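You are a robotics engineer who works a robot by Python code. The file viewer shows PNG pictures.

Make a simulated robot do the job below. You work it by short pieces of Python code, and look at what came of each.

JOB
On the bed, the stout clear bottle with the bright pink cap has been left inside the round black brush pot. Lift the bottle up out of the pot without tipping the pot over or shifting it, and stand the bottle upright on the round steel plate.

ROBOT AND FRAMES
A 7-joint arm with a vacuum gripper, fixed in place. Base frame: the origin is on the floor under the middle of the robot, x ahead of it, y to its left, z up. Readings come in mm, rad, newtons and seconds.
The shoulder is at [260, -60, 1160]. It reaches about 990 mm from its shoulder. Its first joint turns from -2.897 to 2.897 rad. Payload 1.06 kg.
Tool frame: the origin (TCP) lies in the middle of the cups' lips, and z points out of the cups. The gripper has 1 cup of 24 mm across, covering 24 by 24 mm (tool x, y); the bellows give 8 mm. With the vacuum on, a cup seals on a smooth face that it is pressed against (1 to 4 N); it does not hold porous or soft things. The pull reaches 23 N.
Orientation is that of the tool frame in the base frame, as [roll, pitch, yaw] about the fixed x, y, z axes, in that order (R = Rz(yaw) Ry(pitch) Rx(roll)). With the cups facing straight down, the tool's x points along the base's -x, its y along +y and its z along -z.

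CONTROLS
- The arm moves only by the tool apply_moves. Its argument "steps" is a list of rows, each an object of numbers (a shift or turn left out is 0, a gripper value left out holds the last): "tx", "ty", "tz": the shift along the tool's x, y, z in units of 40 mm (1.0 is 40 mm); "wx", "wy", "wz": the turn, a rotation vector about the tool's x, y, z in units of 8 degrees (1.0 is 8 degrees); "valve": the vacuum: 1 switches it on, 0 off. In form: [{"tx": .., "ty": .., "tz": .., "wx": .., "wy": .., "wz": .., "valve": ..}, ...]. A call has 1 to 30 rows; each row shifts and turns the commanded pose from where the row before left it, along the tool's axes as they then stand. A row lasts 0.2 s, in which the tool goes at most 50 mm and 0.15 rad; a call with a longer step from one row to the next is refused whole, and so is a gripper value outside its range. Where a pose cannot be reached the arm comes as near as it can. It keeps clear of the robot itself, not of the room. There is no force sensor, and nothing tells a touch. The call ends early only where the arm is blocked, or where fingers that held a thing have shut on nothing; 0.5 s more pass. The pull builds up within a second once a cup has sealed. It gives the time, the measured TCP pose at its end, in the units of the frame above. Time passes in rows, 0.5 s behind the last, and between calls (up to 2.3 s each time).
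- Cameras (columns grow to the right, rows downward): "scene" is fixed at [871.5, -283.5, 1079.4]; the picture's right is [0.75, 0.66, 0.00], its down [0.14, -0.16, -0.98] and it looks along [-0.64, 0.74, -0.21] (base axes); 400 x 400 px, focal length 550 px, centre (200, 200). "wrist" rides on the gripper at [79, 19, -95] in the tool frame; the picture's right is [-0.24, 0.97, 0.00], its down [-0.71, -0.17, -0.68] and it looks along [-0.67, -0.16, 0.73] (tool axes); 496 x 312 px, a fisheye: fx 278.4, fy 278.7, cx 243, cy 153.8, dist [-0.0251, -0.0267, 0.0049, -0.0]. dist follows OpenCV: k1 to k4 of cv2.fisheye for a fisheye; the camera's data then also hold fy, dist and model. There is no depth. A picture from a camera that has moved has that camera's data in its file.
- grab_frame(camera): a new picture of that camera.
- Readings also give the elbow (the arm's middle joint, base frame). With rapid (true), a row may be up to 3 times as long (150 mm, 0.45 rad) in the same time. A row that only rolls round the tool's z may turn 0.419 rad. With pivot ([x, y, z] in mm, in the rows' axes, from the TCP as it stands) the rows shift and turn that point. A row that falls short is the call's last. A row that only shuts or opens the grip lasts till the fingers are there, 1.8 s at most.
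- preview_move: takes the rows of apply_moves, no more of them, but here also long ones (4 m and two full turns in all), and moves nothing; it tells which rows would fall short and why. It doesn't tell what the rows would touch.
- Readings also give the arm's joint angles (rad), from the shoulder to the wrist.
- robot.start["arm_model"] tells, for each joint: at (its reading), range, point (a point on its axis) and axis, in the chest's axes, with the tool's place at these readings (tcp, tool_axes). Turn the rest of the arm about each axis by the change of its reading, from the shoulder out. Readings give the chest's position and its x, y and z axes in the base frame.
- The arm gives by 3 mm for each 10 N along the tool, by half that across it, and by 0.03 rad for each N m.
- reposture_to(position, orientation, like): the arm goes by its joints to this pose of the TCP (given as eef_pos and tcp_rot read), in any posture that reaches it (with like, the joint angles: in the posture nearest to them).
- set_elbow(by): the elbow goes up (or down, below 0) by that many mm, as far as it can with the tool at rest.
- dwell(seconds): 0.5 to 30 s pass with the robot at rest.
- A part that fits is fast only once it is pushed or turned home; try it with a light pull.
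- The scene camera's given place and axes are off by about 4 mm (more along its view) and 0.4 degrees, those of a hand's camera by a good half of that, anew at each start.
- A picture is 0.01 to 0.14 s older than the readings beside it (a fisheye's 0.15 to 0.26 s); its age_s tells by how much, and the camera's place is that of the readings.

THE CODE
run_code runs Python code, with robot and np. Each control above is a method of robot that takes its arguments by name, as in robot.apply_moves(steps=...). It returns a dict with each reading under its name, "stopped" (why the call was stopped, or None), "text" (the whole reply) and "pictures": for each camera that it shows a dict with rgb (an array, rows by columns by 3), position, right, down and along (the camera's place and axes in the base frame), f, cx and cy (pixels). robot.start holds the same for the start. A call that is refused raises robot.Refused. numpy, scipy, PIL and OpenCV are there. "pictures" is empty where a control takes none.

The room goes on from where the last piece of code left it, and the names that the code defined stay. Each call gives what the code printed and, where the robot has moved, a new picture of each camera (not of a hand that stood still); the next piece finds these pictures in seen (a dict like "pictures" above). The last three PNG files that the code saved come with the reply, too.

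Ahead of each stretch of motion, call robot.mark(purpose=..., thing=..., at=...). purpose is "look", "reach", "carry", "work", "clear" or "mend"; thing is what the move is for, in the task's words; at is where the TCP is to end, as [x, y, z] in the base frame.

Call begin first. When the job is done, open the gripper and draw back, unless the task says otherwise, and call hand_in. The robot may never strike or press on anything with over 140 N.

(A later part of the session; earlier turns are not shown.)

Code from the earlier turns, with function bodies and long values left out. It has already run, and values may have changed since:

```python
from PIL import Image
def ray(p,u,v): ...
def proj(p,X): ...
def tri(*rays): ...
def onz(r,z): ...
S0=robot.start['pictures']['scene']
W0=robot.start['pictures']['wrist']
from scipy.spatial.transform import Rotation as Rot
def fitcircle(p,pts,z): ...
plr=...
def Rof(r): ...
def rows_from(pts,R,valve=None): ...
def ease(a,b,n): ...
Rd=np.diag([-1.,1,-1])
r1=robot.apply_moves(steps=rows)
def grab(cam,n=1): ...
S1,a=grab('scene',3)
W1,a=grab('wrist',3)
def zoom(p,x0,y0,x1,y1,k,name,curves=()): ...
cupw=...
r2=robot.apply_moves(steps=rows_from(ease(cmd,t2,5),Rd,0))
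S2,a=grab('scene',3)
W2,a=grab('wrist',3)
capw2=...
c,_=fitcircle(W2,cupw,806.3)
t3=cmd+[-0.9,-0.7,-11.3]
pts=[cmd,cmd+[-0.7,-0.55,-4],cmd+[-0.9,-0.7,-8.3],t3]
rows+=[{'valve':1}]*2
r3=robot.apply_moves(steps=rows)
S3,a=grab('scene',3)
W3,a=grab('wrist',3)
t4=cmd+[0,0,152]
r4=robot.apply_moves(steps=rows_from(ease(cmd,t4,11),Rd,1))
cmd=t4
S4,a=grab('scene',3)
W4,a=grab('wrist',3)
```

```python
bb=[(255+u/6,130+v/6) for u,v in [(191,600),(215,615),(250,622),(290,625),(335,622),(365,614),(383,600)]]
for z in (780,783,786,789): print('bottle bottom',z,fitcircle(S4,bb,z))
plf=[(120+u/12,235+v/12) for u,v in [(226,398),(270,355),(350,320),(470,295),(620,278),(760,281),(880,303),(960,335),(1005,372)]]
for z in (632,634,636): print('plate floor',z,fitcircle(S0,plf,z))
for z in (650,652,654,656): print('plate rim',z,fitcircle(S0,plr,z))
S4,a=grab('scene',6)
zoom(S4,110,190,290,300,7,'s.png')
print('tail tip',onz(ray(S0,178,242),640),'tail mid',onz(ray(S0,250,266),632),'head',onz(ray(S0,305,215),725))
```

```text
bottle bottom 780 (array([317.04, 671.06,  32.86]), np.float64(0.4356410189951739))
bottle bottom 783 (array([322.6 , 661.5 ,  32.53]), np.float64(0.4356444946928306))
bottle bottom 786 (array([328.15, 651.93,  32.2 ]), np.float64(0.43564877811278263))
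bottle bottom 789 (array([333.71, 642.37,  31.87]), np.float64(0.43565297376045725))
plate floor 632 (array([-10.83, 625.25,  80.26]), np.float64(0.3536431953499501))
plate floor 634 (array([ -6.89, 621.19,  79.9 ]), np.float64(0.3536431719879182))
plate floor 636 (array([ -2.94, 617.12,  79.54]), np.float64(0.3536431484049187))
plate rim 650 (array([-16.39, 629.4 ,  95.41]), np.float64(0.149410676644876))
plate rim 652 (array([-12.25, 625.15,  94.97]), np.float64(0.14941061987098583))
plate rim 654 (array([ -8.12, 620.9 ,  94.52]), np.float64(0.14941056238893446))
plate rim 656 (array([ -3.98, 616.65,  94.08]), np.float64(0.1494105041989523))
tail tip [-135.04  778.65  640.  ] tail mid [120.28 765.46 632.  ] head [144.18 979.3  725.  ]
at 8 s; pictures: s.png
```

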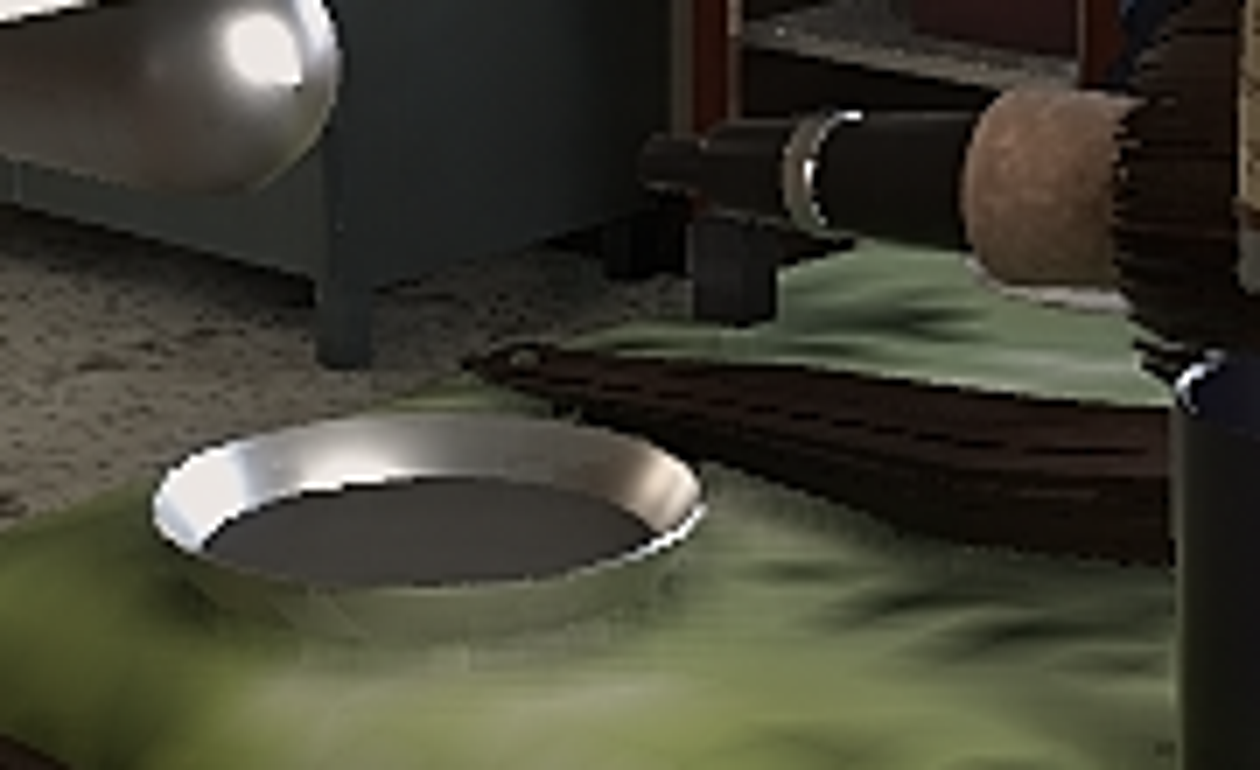

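```python
print('pole base',tri(ray(W4,35,52),ray(W1,22,65),ray(W0,78,8)))
print('corner',tri(ray(W1,29,73),ray(W0,82,21)))
for z in (900,950,980,1000,1020): print(z,onz(ray(S0,38,146),z),onz(ray(S0,166,163),z))
zoom(W4,0,0,250,160,5,'w.png')
def bez(P,n):
    t=np.linspace(0,1,400)[:,None];P=[np.array(p,float) for p in P]
    C=(1-t)**3*P[0]+3*(1-t)**2*t*P[1]+3*(1-t)*t**2*P[2]+t**3*P[3]
    L=np.r_[0,np.cumsum(np.linalg.norm(np.diff(C,axis=0),axis=1))]
    s=(0.5-0.5*np.cos(np.pi*np.linspace(0,1,n+1)))*L[-1]
    return np.stack([np.interp(s,L,C[:,i]) for i in range(3)],1)
t5=np.array([-8,621,825.])
pts=bez([cmd,[170,637,950],[-8,621,945],t5],17);print(pts)
rows=rows_from(pts,Rd,1)
print(robot.preview_move(steps=rows)['text'])
```

```text
pole base (array([ 298.57, -185.03,  200.19]), [np.float64(3.763520072615898), np.float64(3.415114775423936), np.float64(0.3509347909306641)])
corner (array([ 353.98, -224.26,  151.38]), [np.float64(0.45661567665021735), np.float64(0.4566156766501001)])
900 [-463.07  565.64  900.  ] [ 26.82 571.71 900.  ]
950 [-91.12 328.98 950.  ] [262.24 333.35 950.  ]
980 [132.06 186.98 980.  ] [403.49 190.34 980.  ]
1000 [ 280.84   92.32 1000.  ] [ 497.65   95.   1000.  ]
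1020 [ 429.62   -2.35 1020.  ] [ 591.82   -0.34 1020.  ]
[[330.4  650.4  946.7 ]
 [327.02 650.12 946.77]
 [317.   649.28 946.95]
 [300.68 647.9  947.19]
 [278.61 646.04 947.34]
 [251.55 643.73 947.19]
 [220.43 641.06 946.4 ]
 [186.35 638.12 944.53]
 [150.54 635.01 941.  ]
 [114.41 631.85 935.09]
 [ 79.61 628.79 925.99]
 [ 48.13 626.   912.84]
 [ 22.49 623.72 895.26]
 [  5.1  622.17 874.59]
 [ -3.89 621.37 854.43]
 [ -7.21 621.07 838.42]
 [ -7.95 621.   828.39]
 [ -8.   621.   825.  ]]
every row is in reach
at 8 s; pictures: scene, wrist, w.png
```

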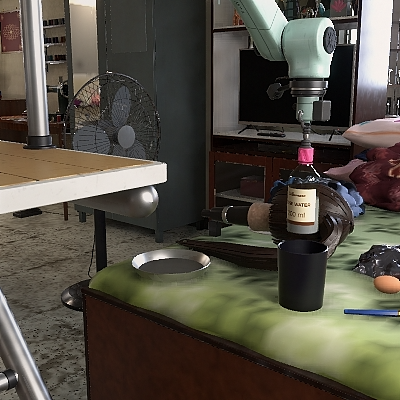

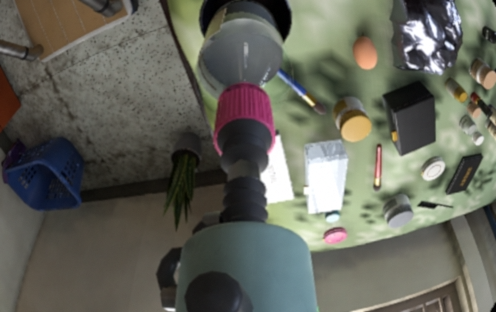

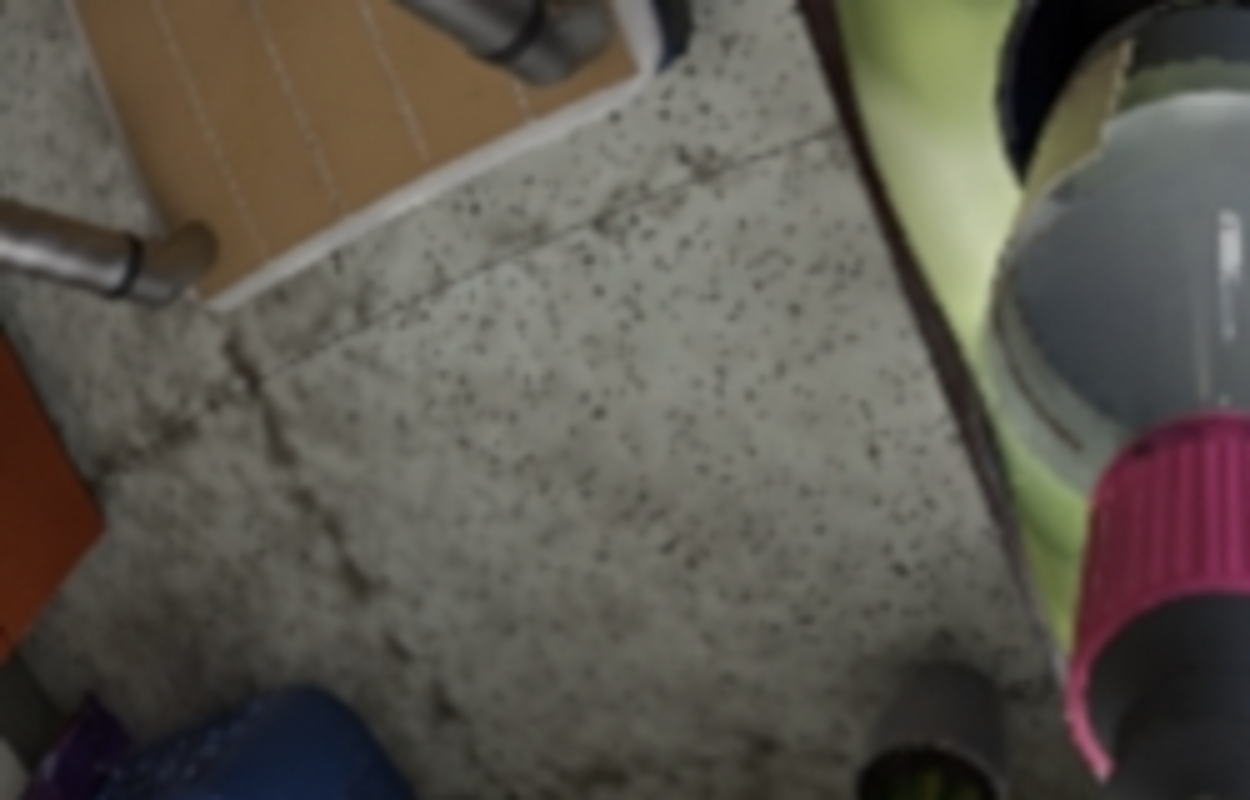

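```python
zoom(W0,0,0,110,180,6,'w.png')
zoom(S4,0,0,280,230,5,'s.png')
def mir(r): return r[0]*[1,-1,1],r[1]*[1,-1,1]
print('top corner',tri(mir(ray(W0,13,160)),ray(S0,166.5,163.3)))
print('bottom corner',tri(mir(ray(W0,29,130)),ray(S0,166.5,182)))
print('handle end',tri(mir(ray(W0,19,97)),ray(S0,142,201)))
print('shelf corners',onz(ray(W4,43,62),151),onz(ray(W4,130,16),151))
print(r4['elbow'],proj(S4,r4['elbow']),proj(S4,[260,-60,1160]))
```

```text
top corner (array([468.6 ,  63.58, 914.34]), [np.float64(95.101173332639), np.float64(95.10117333263929)])
bottom corner (array([460.51,  41.66, 885.7 ]), [np.float64(115.49293794468493), np.float64(115.49293794468501)])
handle end (array([406.66,  51.97, 859.42]), [np.float64(115.7467872110938), np.float64(115.7467872110939)])
shelf corners [ 358.61 -217.8   151.  ] [354.83 248.01 151.  ]
[280.9, 320.7, 1322.1] [[165.63 -97.2 ]] [[-119.82   -4.37]]
at 8 s; pictures: w.png, s.png
```

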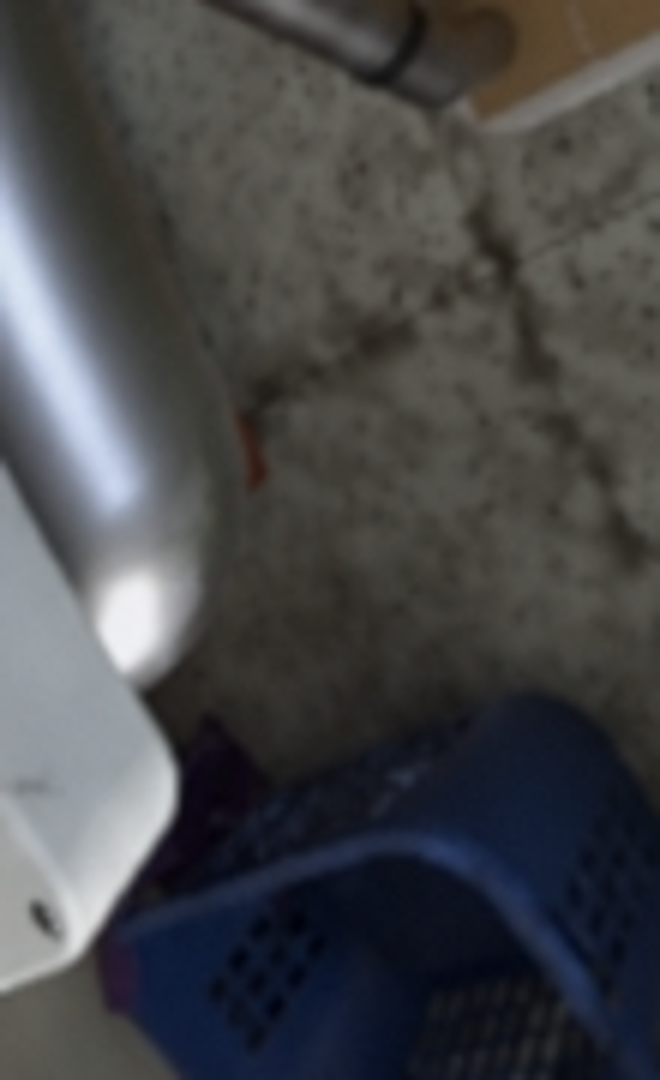

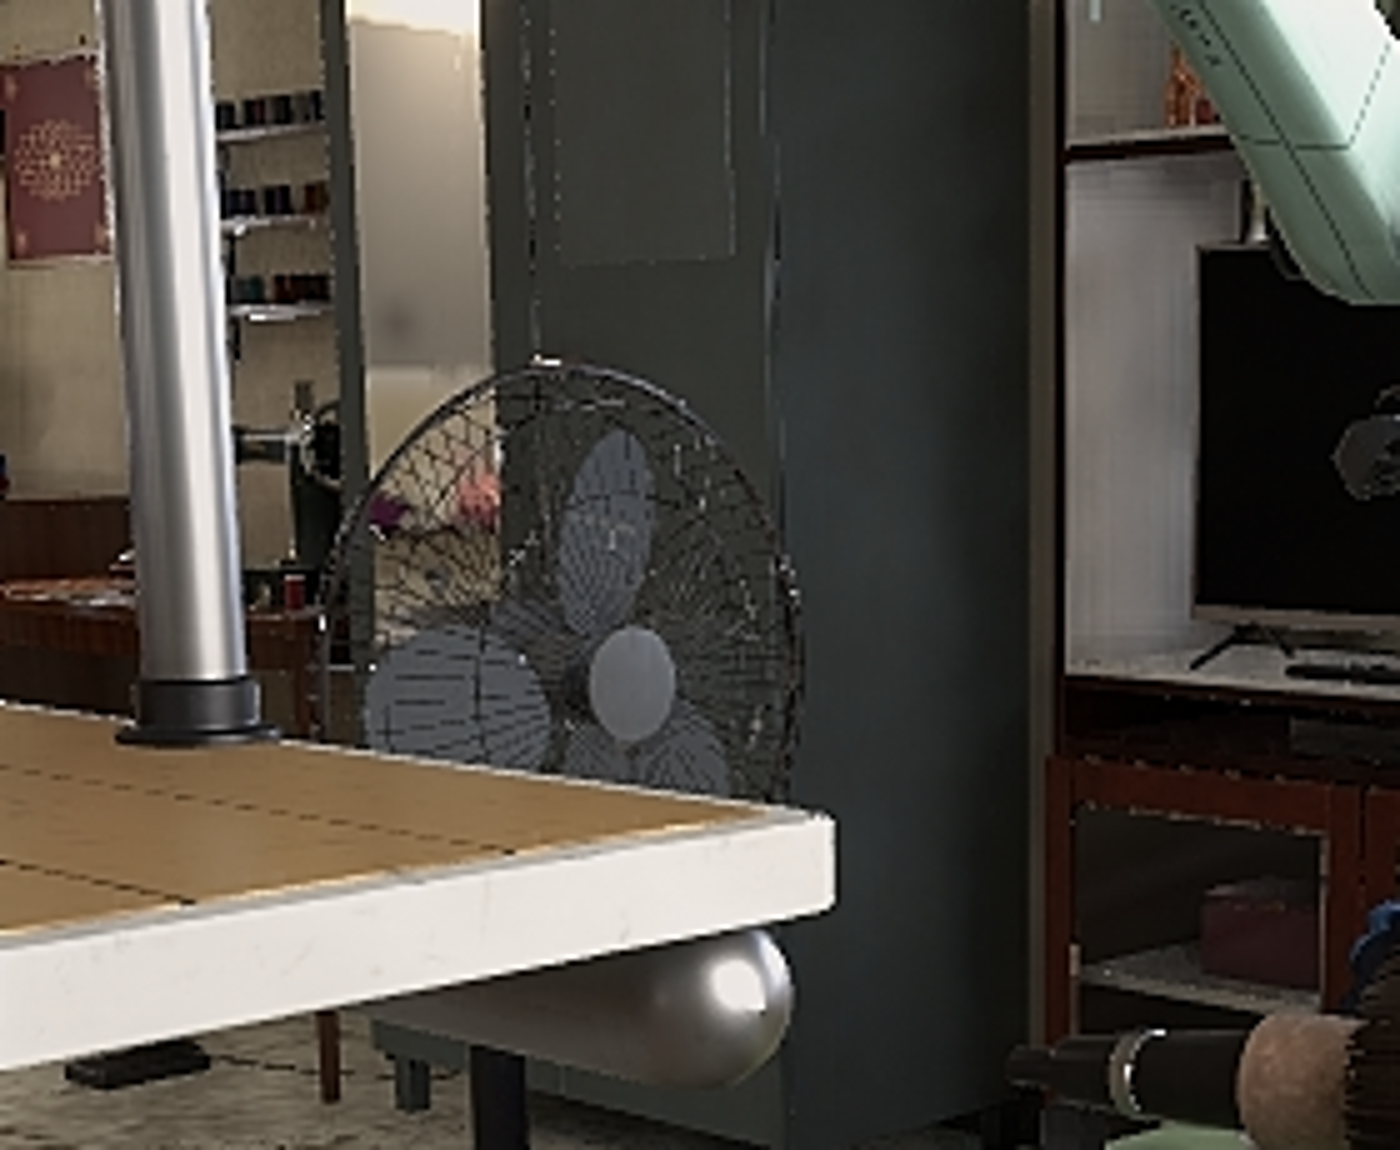

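```python
c,e=tri(ray(W0,13,160),ray(S0,166.5,163.3));print('top corner',c,e)
print('bottom corner',tri(ray(W0,29,130),ray(S0,166.5,182)))
print('handle end',tri(ray(W0,19,97),ray(S0,142,201)))
pole=onz(ray(S0,39.5,147),c[2]);print('pole',pole,'radius',11*((pole-S0['position'])@S0['along'])/549.5*0.96)
print('far edge',onz(ray(S0,0,140.5),c[2]),'near edge',onz(ray(S0,0,188),c[2]))
for z in (1100,1150,1200,1250): print(z,proj(S0,[pole[0],pole[1],z]))
```

```text
top corner [363.99 230.65 971.47] [np.float64(0.5230279373443274), np.float64(0.5230279373441409)]
bottom corner (array([361.09, 232.48, 945.89]), [np.float64(1.0135382944731175), np.float64(1.0135382944730564)])
handle end (array([341.07, 207.82, 920.11]), [np.float64(0.7725046413688712), np.float64(0.7725046413689849)])
pole [ 82.6  221.12 971.47] radius 17.315319874969493
far edge [-57.32 229.8  971.47] near edge [356.54  -2.96 971.47]
1100 [[34.42 66.36]]
1150 [[32.37 33.6 ]]
1200 [[30.26  0.02]]
1250 [[ 28.1  -34.42]]
at 8 s; pictures: none, as the robot has not moved
```

```python
def pv(path):
    r=robot.preview_move(steps=rows_from([cmd]+path,Rd));print(path,'->',r['text']);return r
r=pv([[-8,621,947],[-8,621,795]]);print({k:v for k,v in r.items() if k!='pictures'})
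pv([[-100,600,900]])
pv([[-100,600,900],[-250,500,900]])
pv([[-100,600,900],[-250,500,900],[-400,350,1100]])
pv([[250,500,1100],[83,400,1100],[83,221,1100]])
pv([[330,500,1100],[330,300,1100],[83,221,1100]]);
```

```text
[[-8, 621, 947], [-8, 621, 795]] -> every row is in reach
{'stopped': None, 'text': 'every row is in reach', 'every row is in reach': ''}
[[-100, 600, 900]] -> every row is in reach
[[-100, 600, 900], [-250, 500, 900]] -> would fall short: row 2 (row 2: the arm would meet the robot's body; short by 75.0 mm and 0.0 rad; another posture of the arm reaches the last pose)
[[-100, 600, 900], [-250, 500, 900], [-400, 350, 1100]] -> would fall short: row 2, 3 (row 2: the arm would meet the robot's body; short by 75.0 mm and 0.0 rad; another posture of the arm reaches the last pose)
[[250, 500, 1100], [83, 400, 1100], [83, 221, 1100]] -> would fall short: row 3 (row 3: the arm would meet the robot's body; short by 123.0 mm and 0.0 rad; no clear posture reaches the last pose from here)
[[330, 500, 1100], [330, 300, 1100], [83, 221, 1100]] -> would fall short: row 3 (row 3: the arm would meet the robot's body; short by 107.0 mm and 0.0 rad; no clear posture reaches the last pose from here)
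at 8 s; pictures: scene, wrist
```

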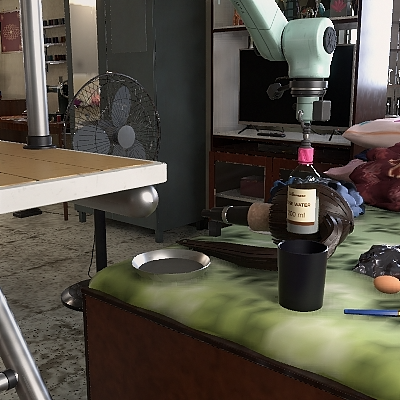

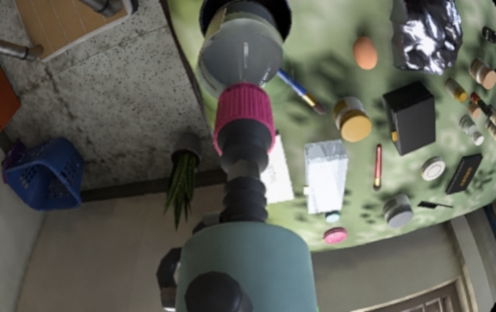

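```python
t5=np.array([-6,622,825.])
pts=bez([cmd,[170,637,950],[-6,622,945],t5],18)
rows=rows_from(pts,Rd,1)
t=robot.preview_move(steps=rows)['text'];print(t)
assert t.startswith('every row')
robot.mark(purpose='carry',thing='the stout clear bottle, to the round steel plate',at=t5.tolist())
r5=robot.apply_moves(steps=rows);cmd=t5;print(r5['text'])
S5,a=grab('scene',4);W5,a=grab('wrist',3)
zoom(S5,115,160,235,295,8,'s.png',[proj(S5,r5['eef_pos'])]);zoom(W5,130,0,360,170,6,'w.png')
```

```text
every row is in reach
clock: 12.7
eef_pos: [-8.9, 622.9, 826.3]
tcp_rot: [-3.14, -0.002, -3.141]
joint angles: [-1.84, 1.337, 0.445, 0.991, -0.553, 0.918, 2.309]
elbow: [133.1, 330.6, 1222.3]
joints allow a turn about the tool's z of: [0.0, -5.585]
chest position: [259.6, -0.3, 1159.4]
chest axes: [[1.0, 0.0, -0.0005], [0.0, 1.0, -0.0007], [0.0005, 0.0007, 1.0]]
at 13 s; pictures: scene, wrist, s.png, w.png
```

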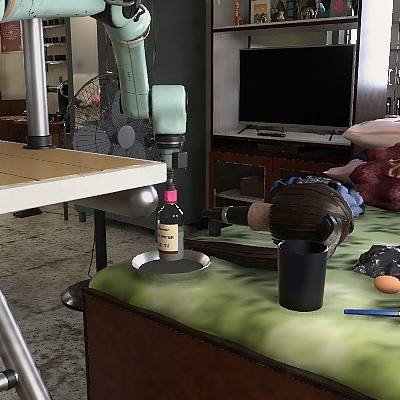

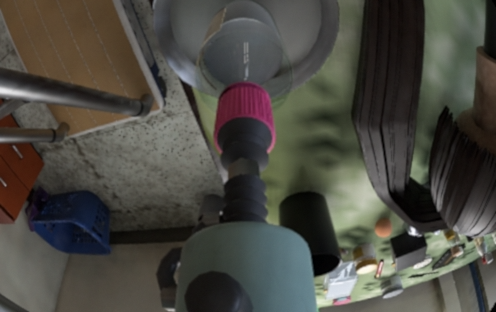

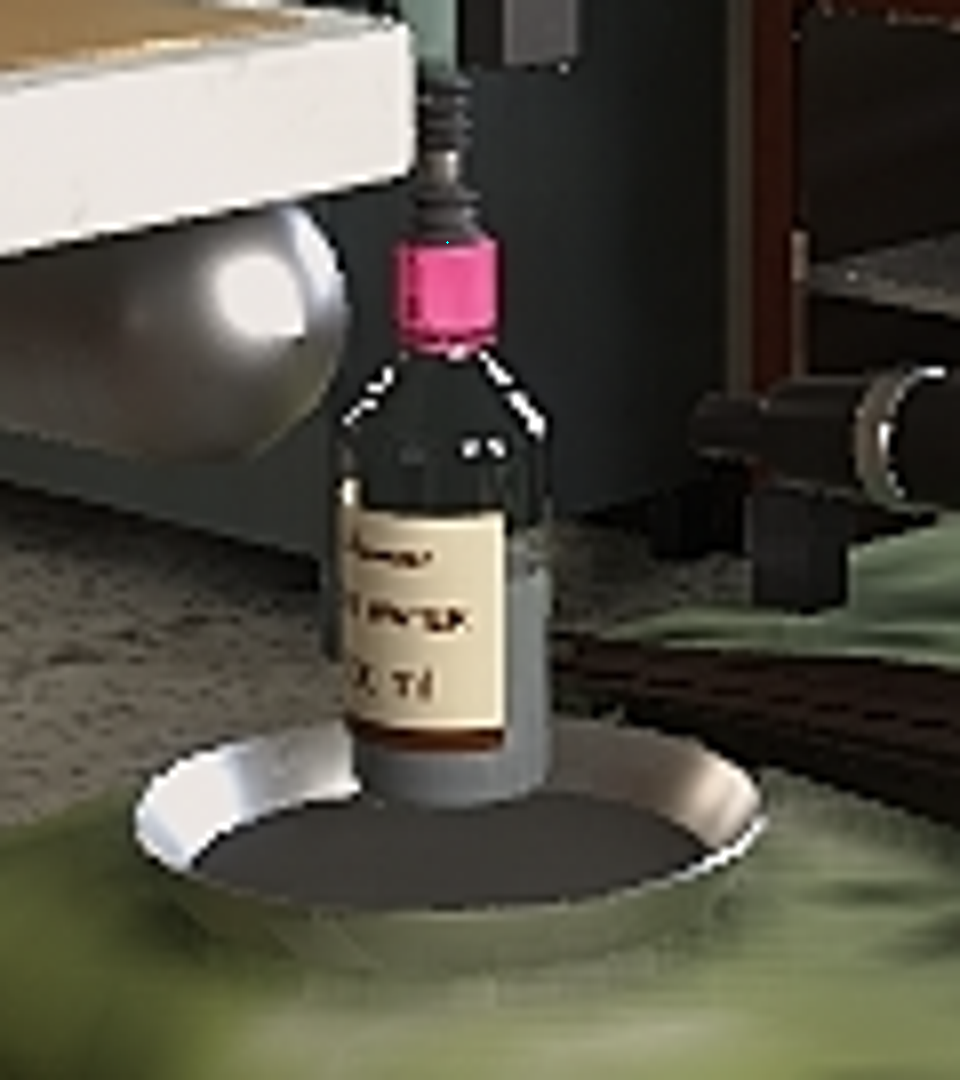

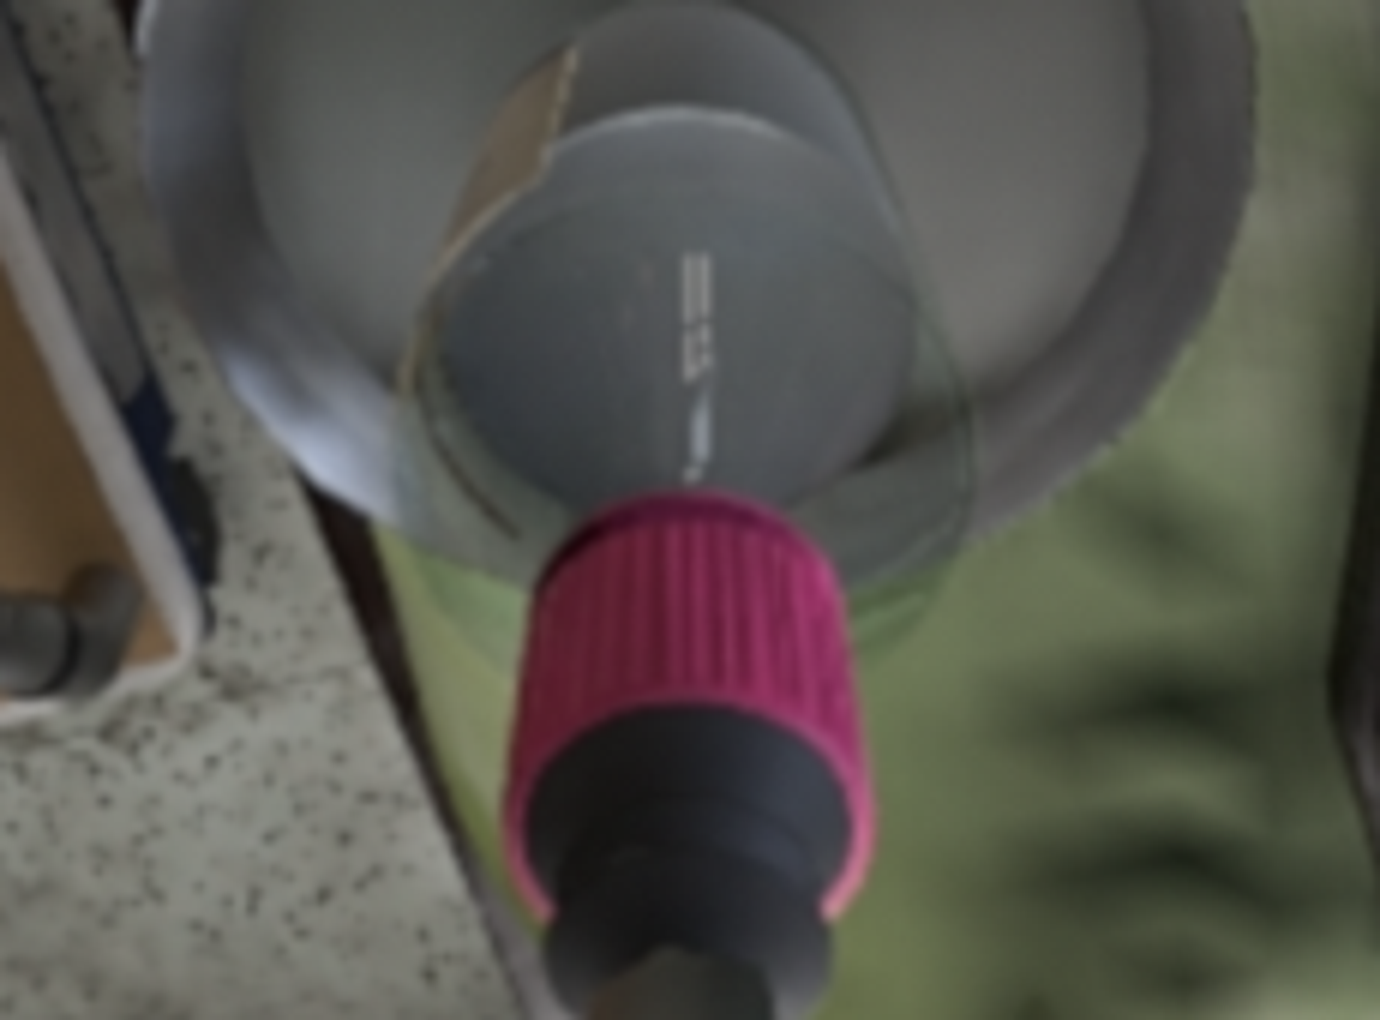

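```python
rimw=[(130+u/6,v/6) for u,v in [(143,30),(142,150),(175,290),(240,405),(320,488),(385,530),(1000,528),(1110,445),(1200,325),(1248,190),(1255,60)]]
flw=[(130+u/6,v/6) for u,v in [(246,20),(242,130),(268,245),(325,345),(1040,355),(1110,255),(1146,140),(1143,20)]]
for z in (648,651,654,657): print('rim',z,fitcircle(W5,rimw,z),fitcircle(S0,plr,z)[0])
for z in (628,631,634,637): print('floor',z,fitcircle(W5,flw,z),fitcircle(S0,plf,z)[0])
bb5=[(115+u/8,160+v/8) for u,v in [(356,780),(380,797),(420,806),(460,807),(500,802),(535,790),(550,772)]]
for z in (660,662,664,666): print('bottle bottom',z,fitcircle(S5,bb5,z))
print('cup',fitcircle(W5,cupw,826.3))
```

```text
rim 648 (array([-11.2 , 625.51,  95.64]), np.float64(0.6880785730171102)) [-20.52 633.65  95.85]
rim 651 (array([-12.05, 625.68,  94.59]), np.float64(0.6880782798675384)) [-14.32 627.28  95.19]
rim 654 (array([-12.9 , 625.86,  93.54]), np.float64(0.6880779857898187)) [ -8.12 620.9   94.52]
rim 657 (array([-13.74, 626.04,  92.5 ]), np.float64(0.6880776907478541)) [ -1.91 614.52  93.85]
floor 628 (array([-10.6 , 624.84,  82.08]), np.float64(0.8152820725696301)) [-18.72 633.37  80.97]
floor 631 (array([-11.4 , 625.01,  81.24]), np.float64(0.8152830794484571)) [-12.8  627.28  80.44]
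floor 634 (array([-12.2 , 625.19,  80.4 ]), np.float64(0.8152840849124977)) [ -6.89 621.19  79.9 ]
floor 637 (array([-13.  , 625.36,  79.57]), np.float64(0.8152850888791293)) [ -0.97 615.09  79.36]
bottle bottom 660 (array([-14.93, 629.05,  29.37]), np.float64(0.11610754332922765))
bottle bottom 662 (array([-10.71, 624.7 ,  29.23]), np.float64(0.11610751184364079))
bottle bottom 664 (array([ -6.48, 620.35,  29.09]), np.float64(0.11610747996253262))
bottle bottom 666 (array([ -2.25, 616.  ,  28.95]), np.float64(0.11610744773074985))
cup (array([ -9.42, 622.99,  12.54]), np.float64(0.2582114355832902))
at 13 s; pictures: none, as the robot has not moved
```

```python
t6=cmd+[0,0,-34]
rows=rows_from(ease(cmd,t6,6),Rd,1)
t=robot.preview_move(steps=rows)['text'];print(t);assert t.startswith('every row')
robot.mark(purpose='carry',thing='the stout clear bottle, onto the round steel plate',at=[-9,623,793])
r6=robot.apply_moves(steps=rows);cmd=t6;print(r6['text'])
S6,a=grab('scene',4);W6,a=grab('wrist',3)
th=np.linspace(0,2*np.pi,40)
circ=lambda x,y,z,r:np.stack([x+r*np.cos(th),y+r*np.sin(th),z+0*th],1)
zoom(S6,115,160,235,295,8,'s.png',[proj(S6,r6['eef_pos']),proj(S6,circ(-9.2,623.2,631.7,29.2))]);zoom(W6,130,0,360,170,6,'w.png')
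```

```text
every row is in reach
clock: 14.1
eef_pos: [-8.2, 621.4, 799.6]
tcp_rot: [-3.139, -0.001, 3.141]
joint angles: [-1.848, 1.389, 0.438, 0.951, -0.559, 0.901, 2.302]
elbow: [130.0, 334.6, 1196.8]
joints allow a turn about the tool's z of: [0.0, -5.585]
chest position: [259.7, -1.0, 1159.4]
chest axes: [[1.0, 0.0, -0.0005], [0.0, 1.0, -0.0001], [0.0005, 0.0001, 1.0]]
at 14 s; pictures: scene, wrist, s.png, w.png
```

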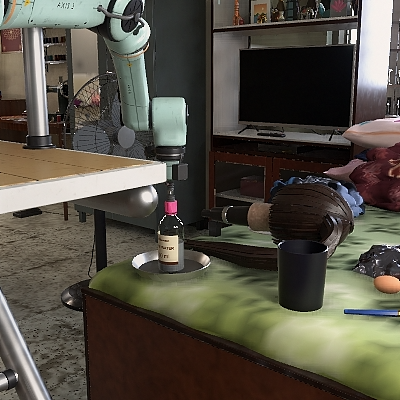

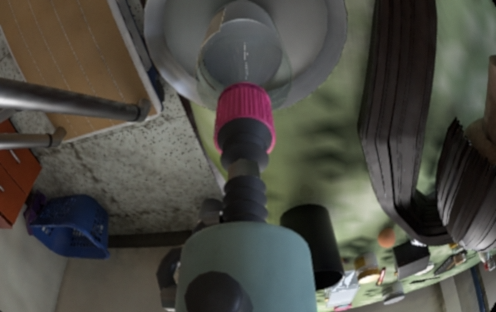

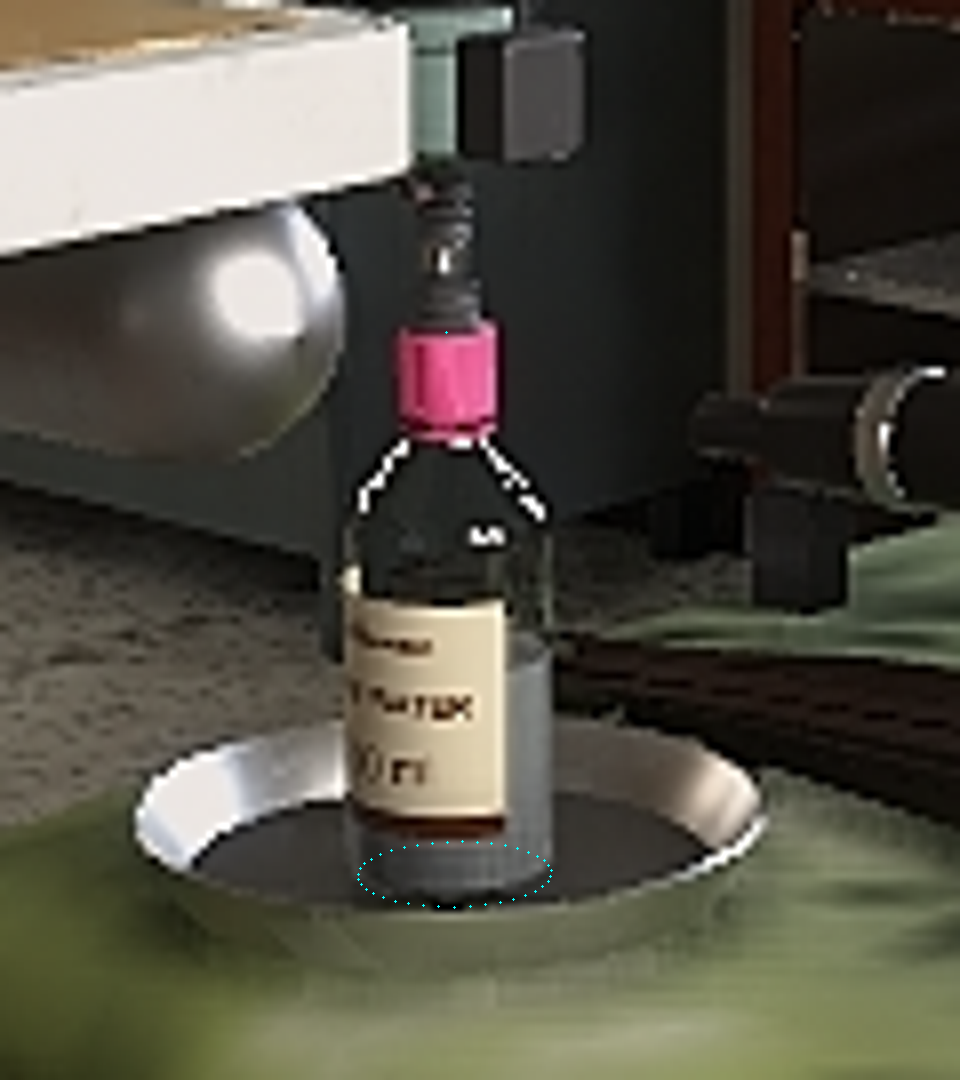

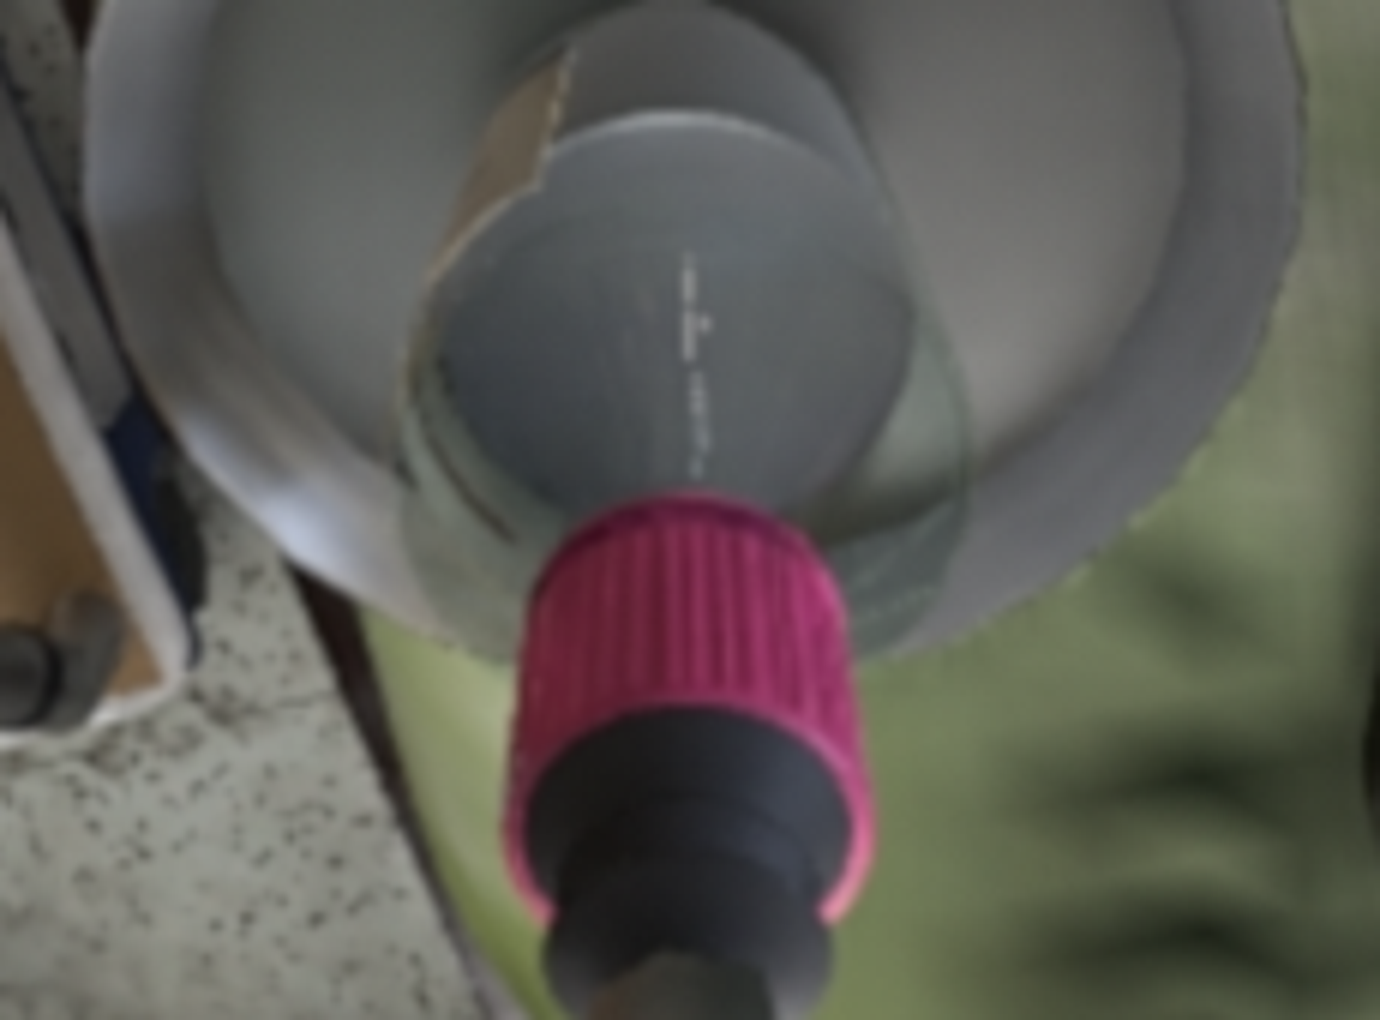

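```python
S6b,a=grab('scene',8);W6b,a=grab('wrist',6)
print({k:v for k,v in a.items() if k!='pictures'}, W6['position'],W6b['position'],W5['position'])
A=np.vstack([S5['rgb'][0:70,0:170],S6b['rgb'][0:70,0:170]])
Image.fromarray(A).resize((170*8,140*8),Image.BICUBIC).save('a.png')
B=np.hstack([p['rgb'][70:235,205:285] for p in (W2,W3,W4,W5,W6b)])
Image.fromarray(np.clip(B*1.5,0,255).astype(np.uint8)).resize((400*4,165*4),Image.BICUBIC).save('b.png')
C=np.vstack([p['rgb'][245:280,145:200] for p in (S5,S6b)])
Image.fromarray(np.clip(C*2.0,0,255).astype(np.uint8)).resize((55*16,70*16),Image.BICUBIC).save('c.png')
for n,p in zip('23456b',(W2,W3,W4,W5,W6,W6b)):
    col=p['rgb'][:,240:250].astype(float).mean(1); red=col[:,0]-col[:,1]
    seg=red[110:128]; h=seg[:4].mean()/2
    i=np.where(seg<h)[0][0]; e=110+i-1+(seg[i-1]-h)/(seg[i-1]-seg[i])
    print(n,round(e,2))
am=robot.start['arm_model']
def fk(q):
    T=np.eye(4);Ps=[]
    for a0,p,ax,qi in zip(am['at'],am['point'],am['axis'],q):
        Ps.append((T@np.r_[p,1])[:3])
        R=Rot.from_rotvec(np.array(ax)/np.linalg.norm(ax)*(qi-a0)).as_matrix();M=np.eye(4);M[:3,:3]=R;M[:3,3]=np.array(p)-R@p;T=T@M
    return (T@np.r_[am['tcp'],1])[:3]+[260,0,1160],np.array(Ps)+[260,0,1160]
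for r in (r1,r2,r3,r4,r5,r6):
    t,P=fk(r['joint angles']);d=P[3]-P[1];d2=d[:2]/np.linalg.norm(d[:2]);rel=pole[:2]-P[1][:2]
    print(t,r['eef_pos'],'pole to upper arm axis',abs(d2[0]*rel[1]-d2[1]*rel[0]))
```

```text
{'stopped': None, 'text': 'taken', 'taken': ''} [-88.4 641.3 894.8] [-88.4 641.3 894.8] [-88.7 641.6 921.8]
2 117.74
3 119.44
4 117.96
5 116.73
6 117.09
b 117.1
[327.46 646.99 852.27] [329.4, 647.5, 850.3] pole to upper arm axis 188.19597836646224
[329.79 648.6  808.71] [331.5, 650.9, 806.3] pole to upper arm axis 188.9858603757726
[327.83 649.12 799.94] [329.0, 650.2, 798.3] pole to upper arm axis 188.17517659871407
[328.51 646.87 949.8 ] [328.3, 648.7, 947.6] pole to upper arm axis 191.23005232660742
[-10.69 620.29 827.59] [-8.9, 622.9, 826.3] pole to upper arm axis 81.82075616505131
[-10.1  620.96 801.17] [-8.2, 621.4, 799.6] pole to upper arm axis 79.53719204173429
at 14 s; pictures: a.png, b.png, c.png
```

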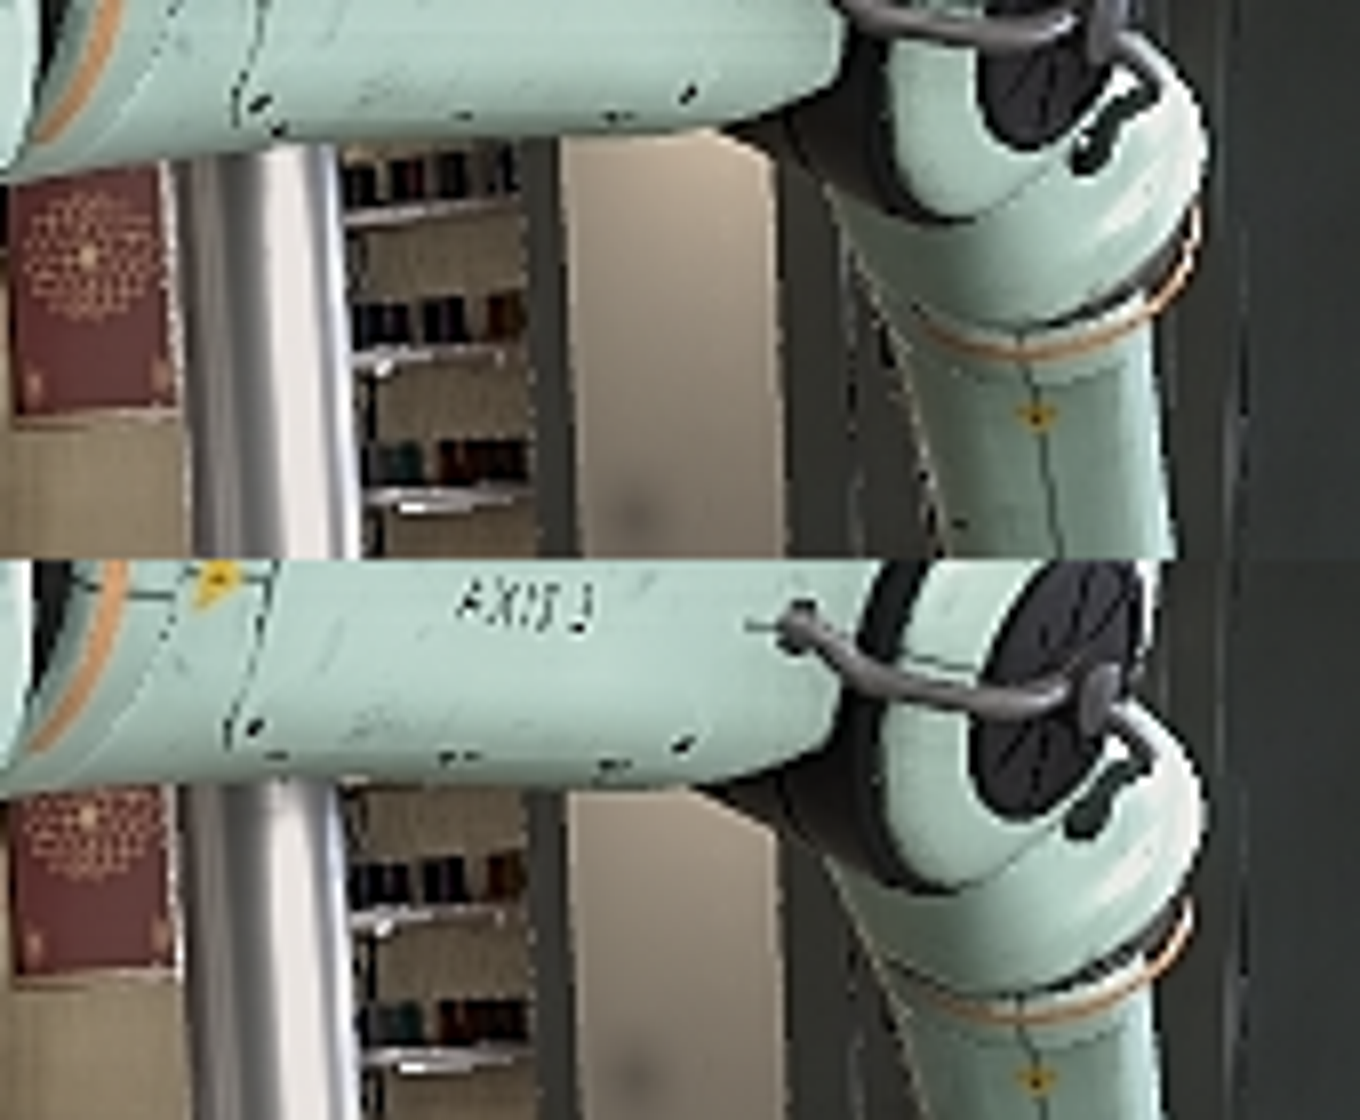

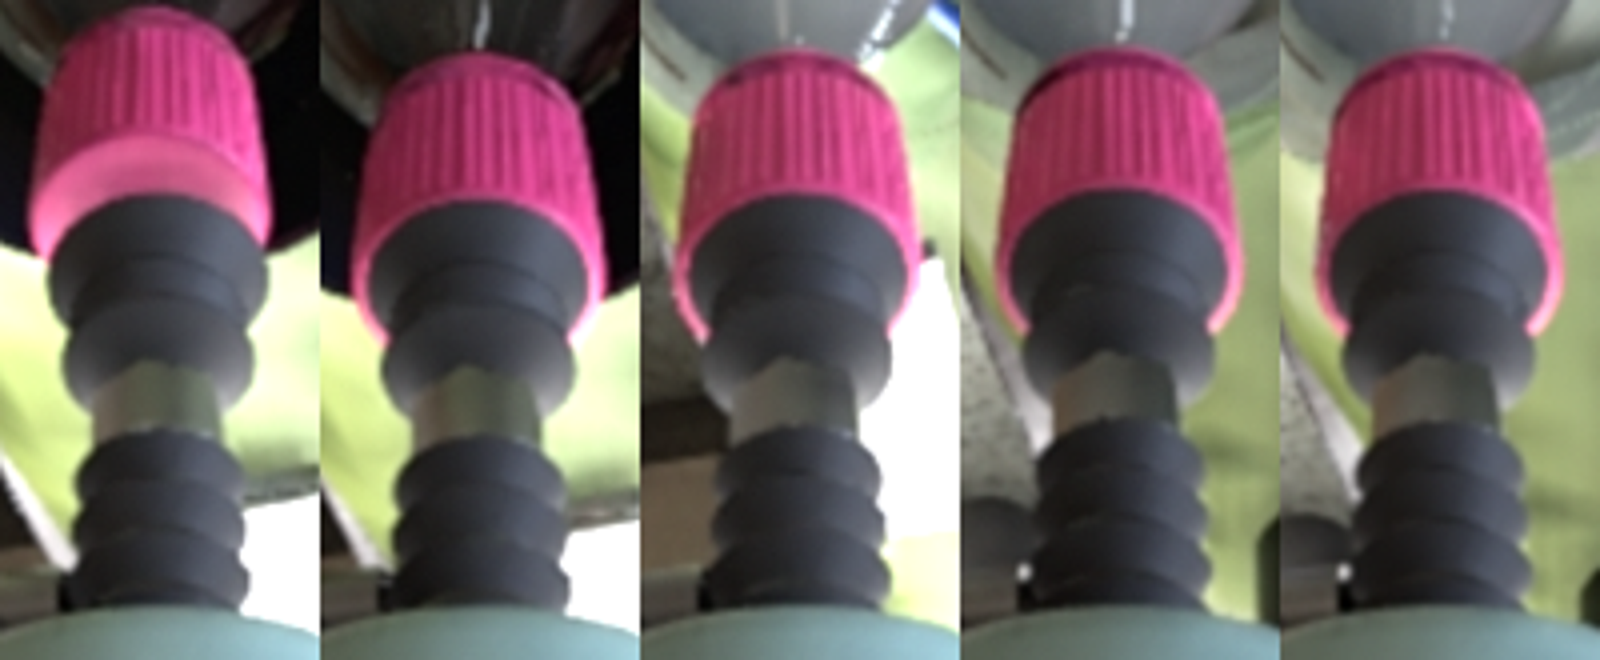

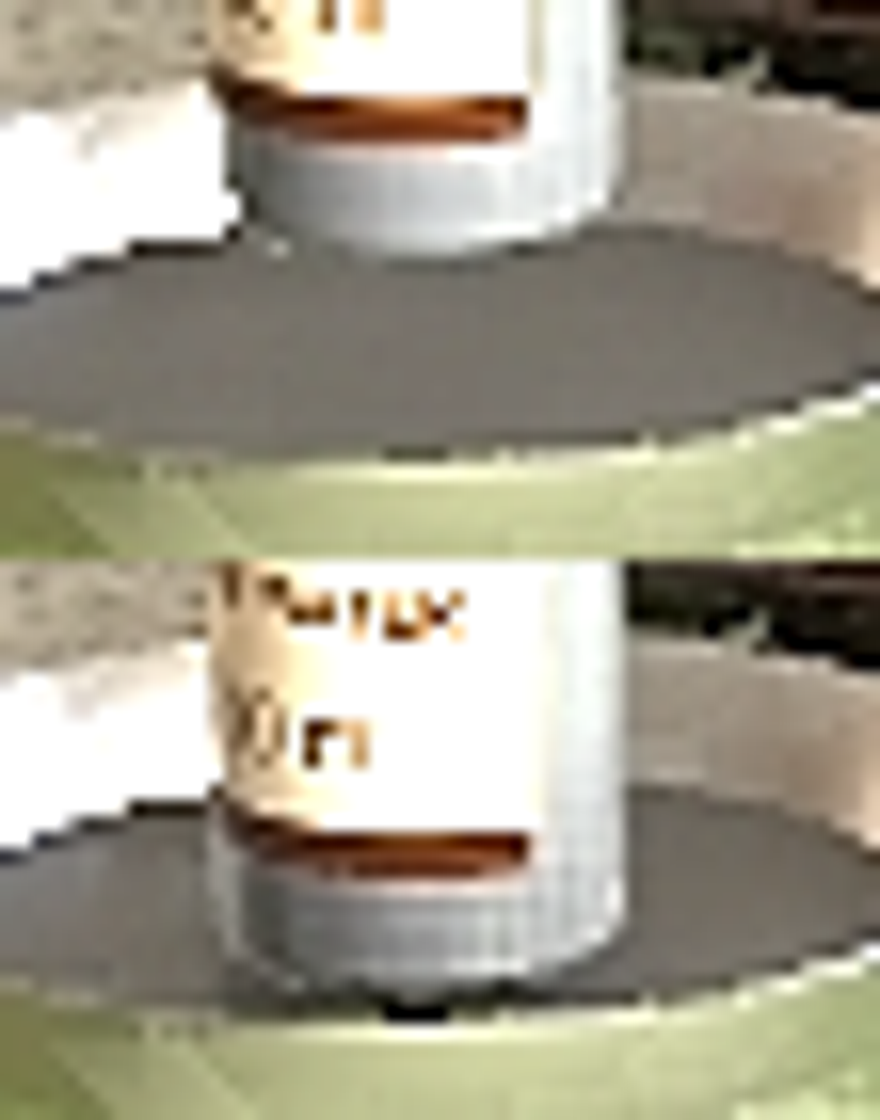

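```python
a1=cmd+[0,0,4];t7=cmd+[0,0,125]
rows=rows_from([cmd,a1],Rd,0)+[{'valve':0}]*3+rows_from(ease(a1,t7,8),Rd,0)
t=robot.preview_move(steps=rows)['text'];print(t);assert t.startswith('every row')
robot.mark(purpose='clear',thing='the stout clear bottle on the round steel plate',at=[-8,622,917])
r7=robot.apply_moves(steps=rows);cmd=t7;print(r7['text'])
S7,a=grab('scene',6);W7,a=grab('wrist',3)
zoom(S7,115,160,235,295,8,'s.png');zoom(W7,130,0,360,170,5,'w.png')
C=np.hstack([p['rgb'][225:325,265:345] for p in (S1,S7)])
Image.fromarray(C).resize((160*7,100*7),Image.BICUBIC).save('c.png')
def capc(p):
    im=p['rgb'][185:230,155:190].astype(float);m=np.clip(im[...,0]-im[...,1]-50,0,50);v,u=np.mgrid[185:230,155:190]
    return (m*u).sum()/m.sum(),(m*v).sum()/m.sum()
print('cap before/after release',capc(S6b),capc(S7))
```

```text
every row is in reach
clock: 16.9
eef_pos: [-8.4, 621.8, 917.7]
tcp_rot: [-3.137, -0.002, 3.141]
joint angles: [-1.819, 1.178, 0.466, 1.065, -0.513, 1.002, 2.304]
elbow: [145.3, 317.8, 1285.1]
joints allow a turn about the tool's z of: [0.175, -5.585]
chest position: [260.8, 1.3, 1159.5]
chest axes: [[1.0, 0.0, -0.0005], [0.0, 1.0, -0.0011], [0.0005, 0.0011, 1.0]]
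cap before/after release (np.float64(170.82774014778326), np.float64(207.3149630541872)) (np.float64(170.70552964690208), np.float64(206.4454363757495))
at 17 s; pictures: scene, wrist, s.png, w.png, c.png
```

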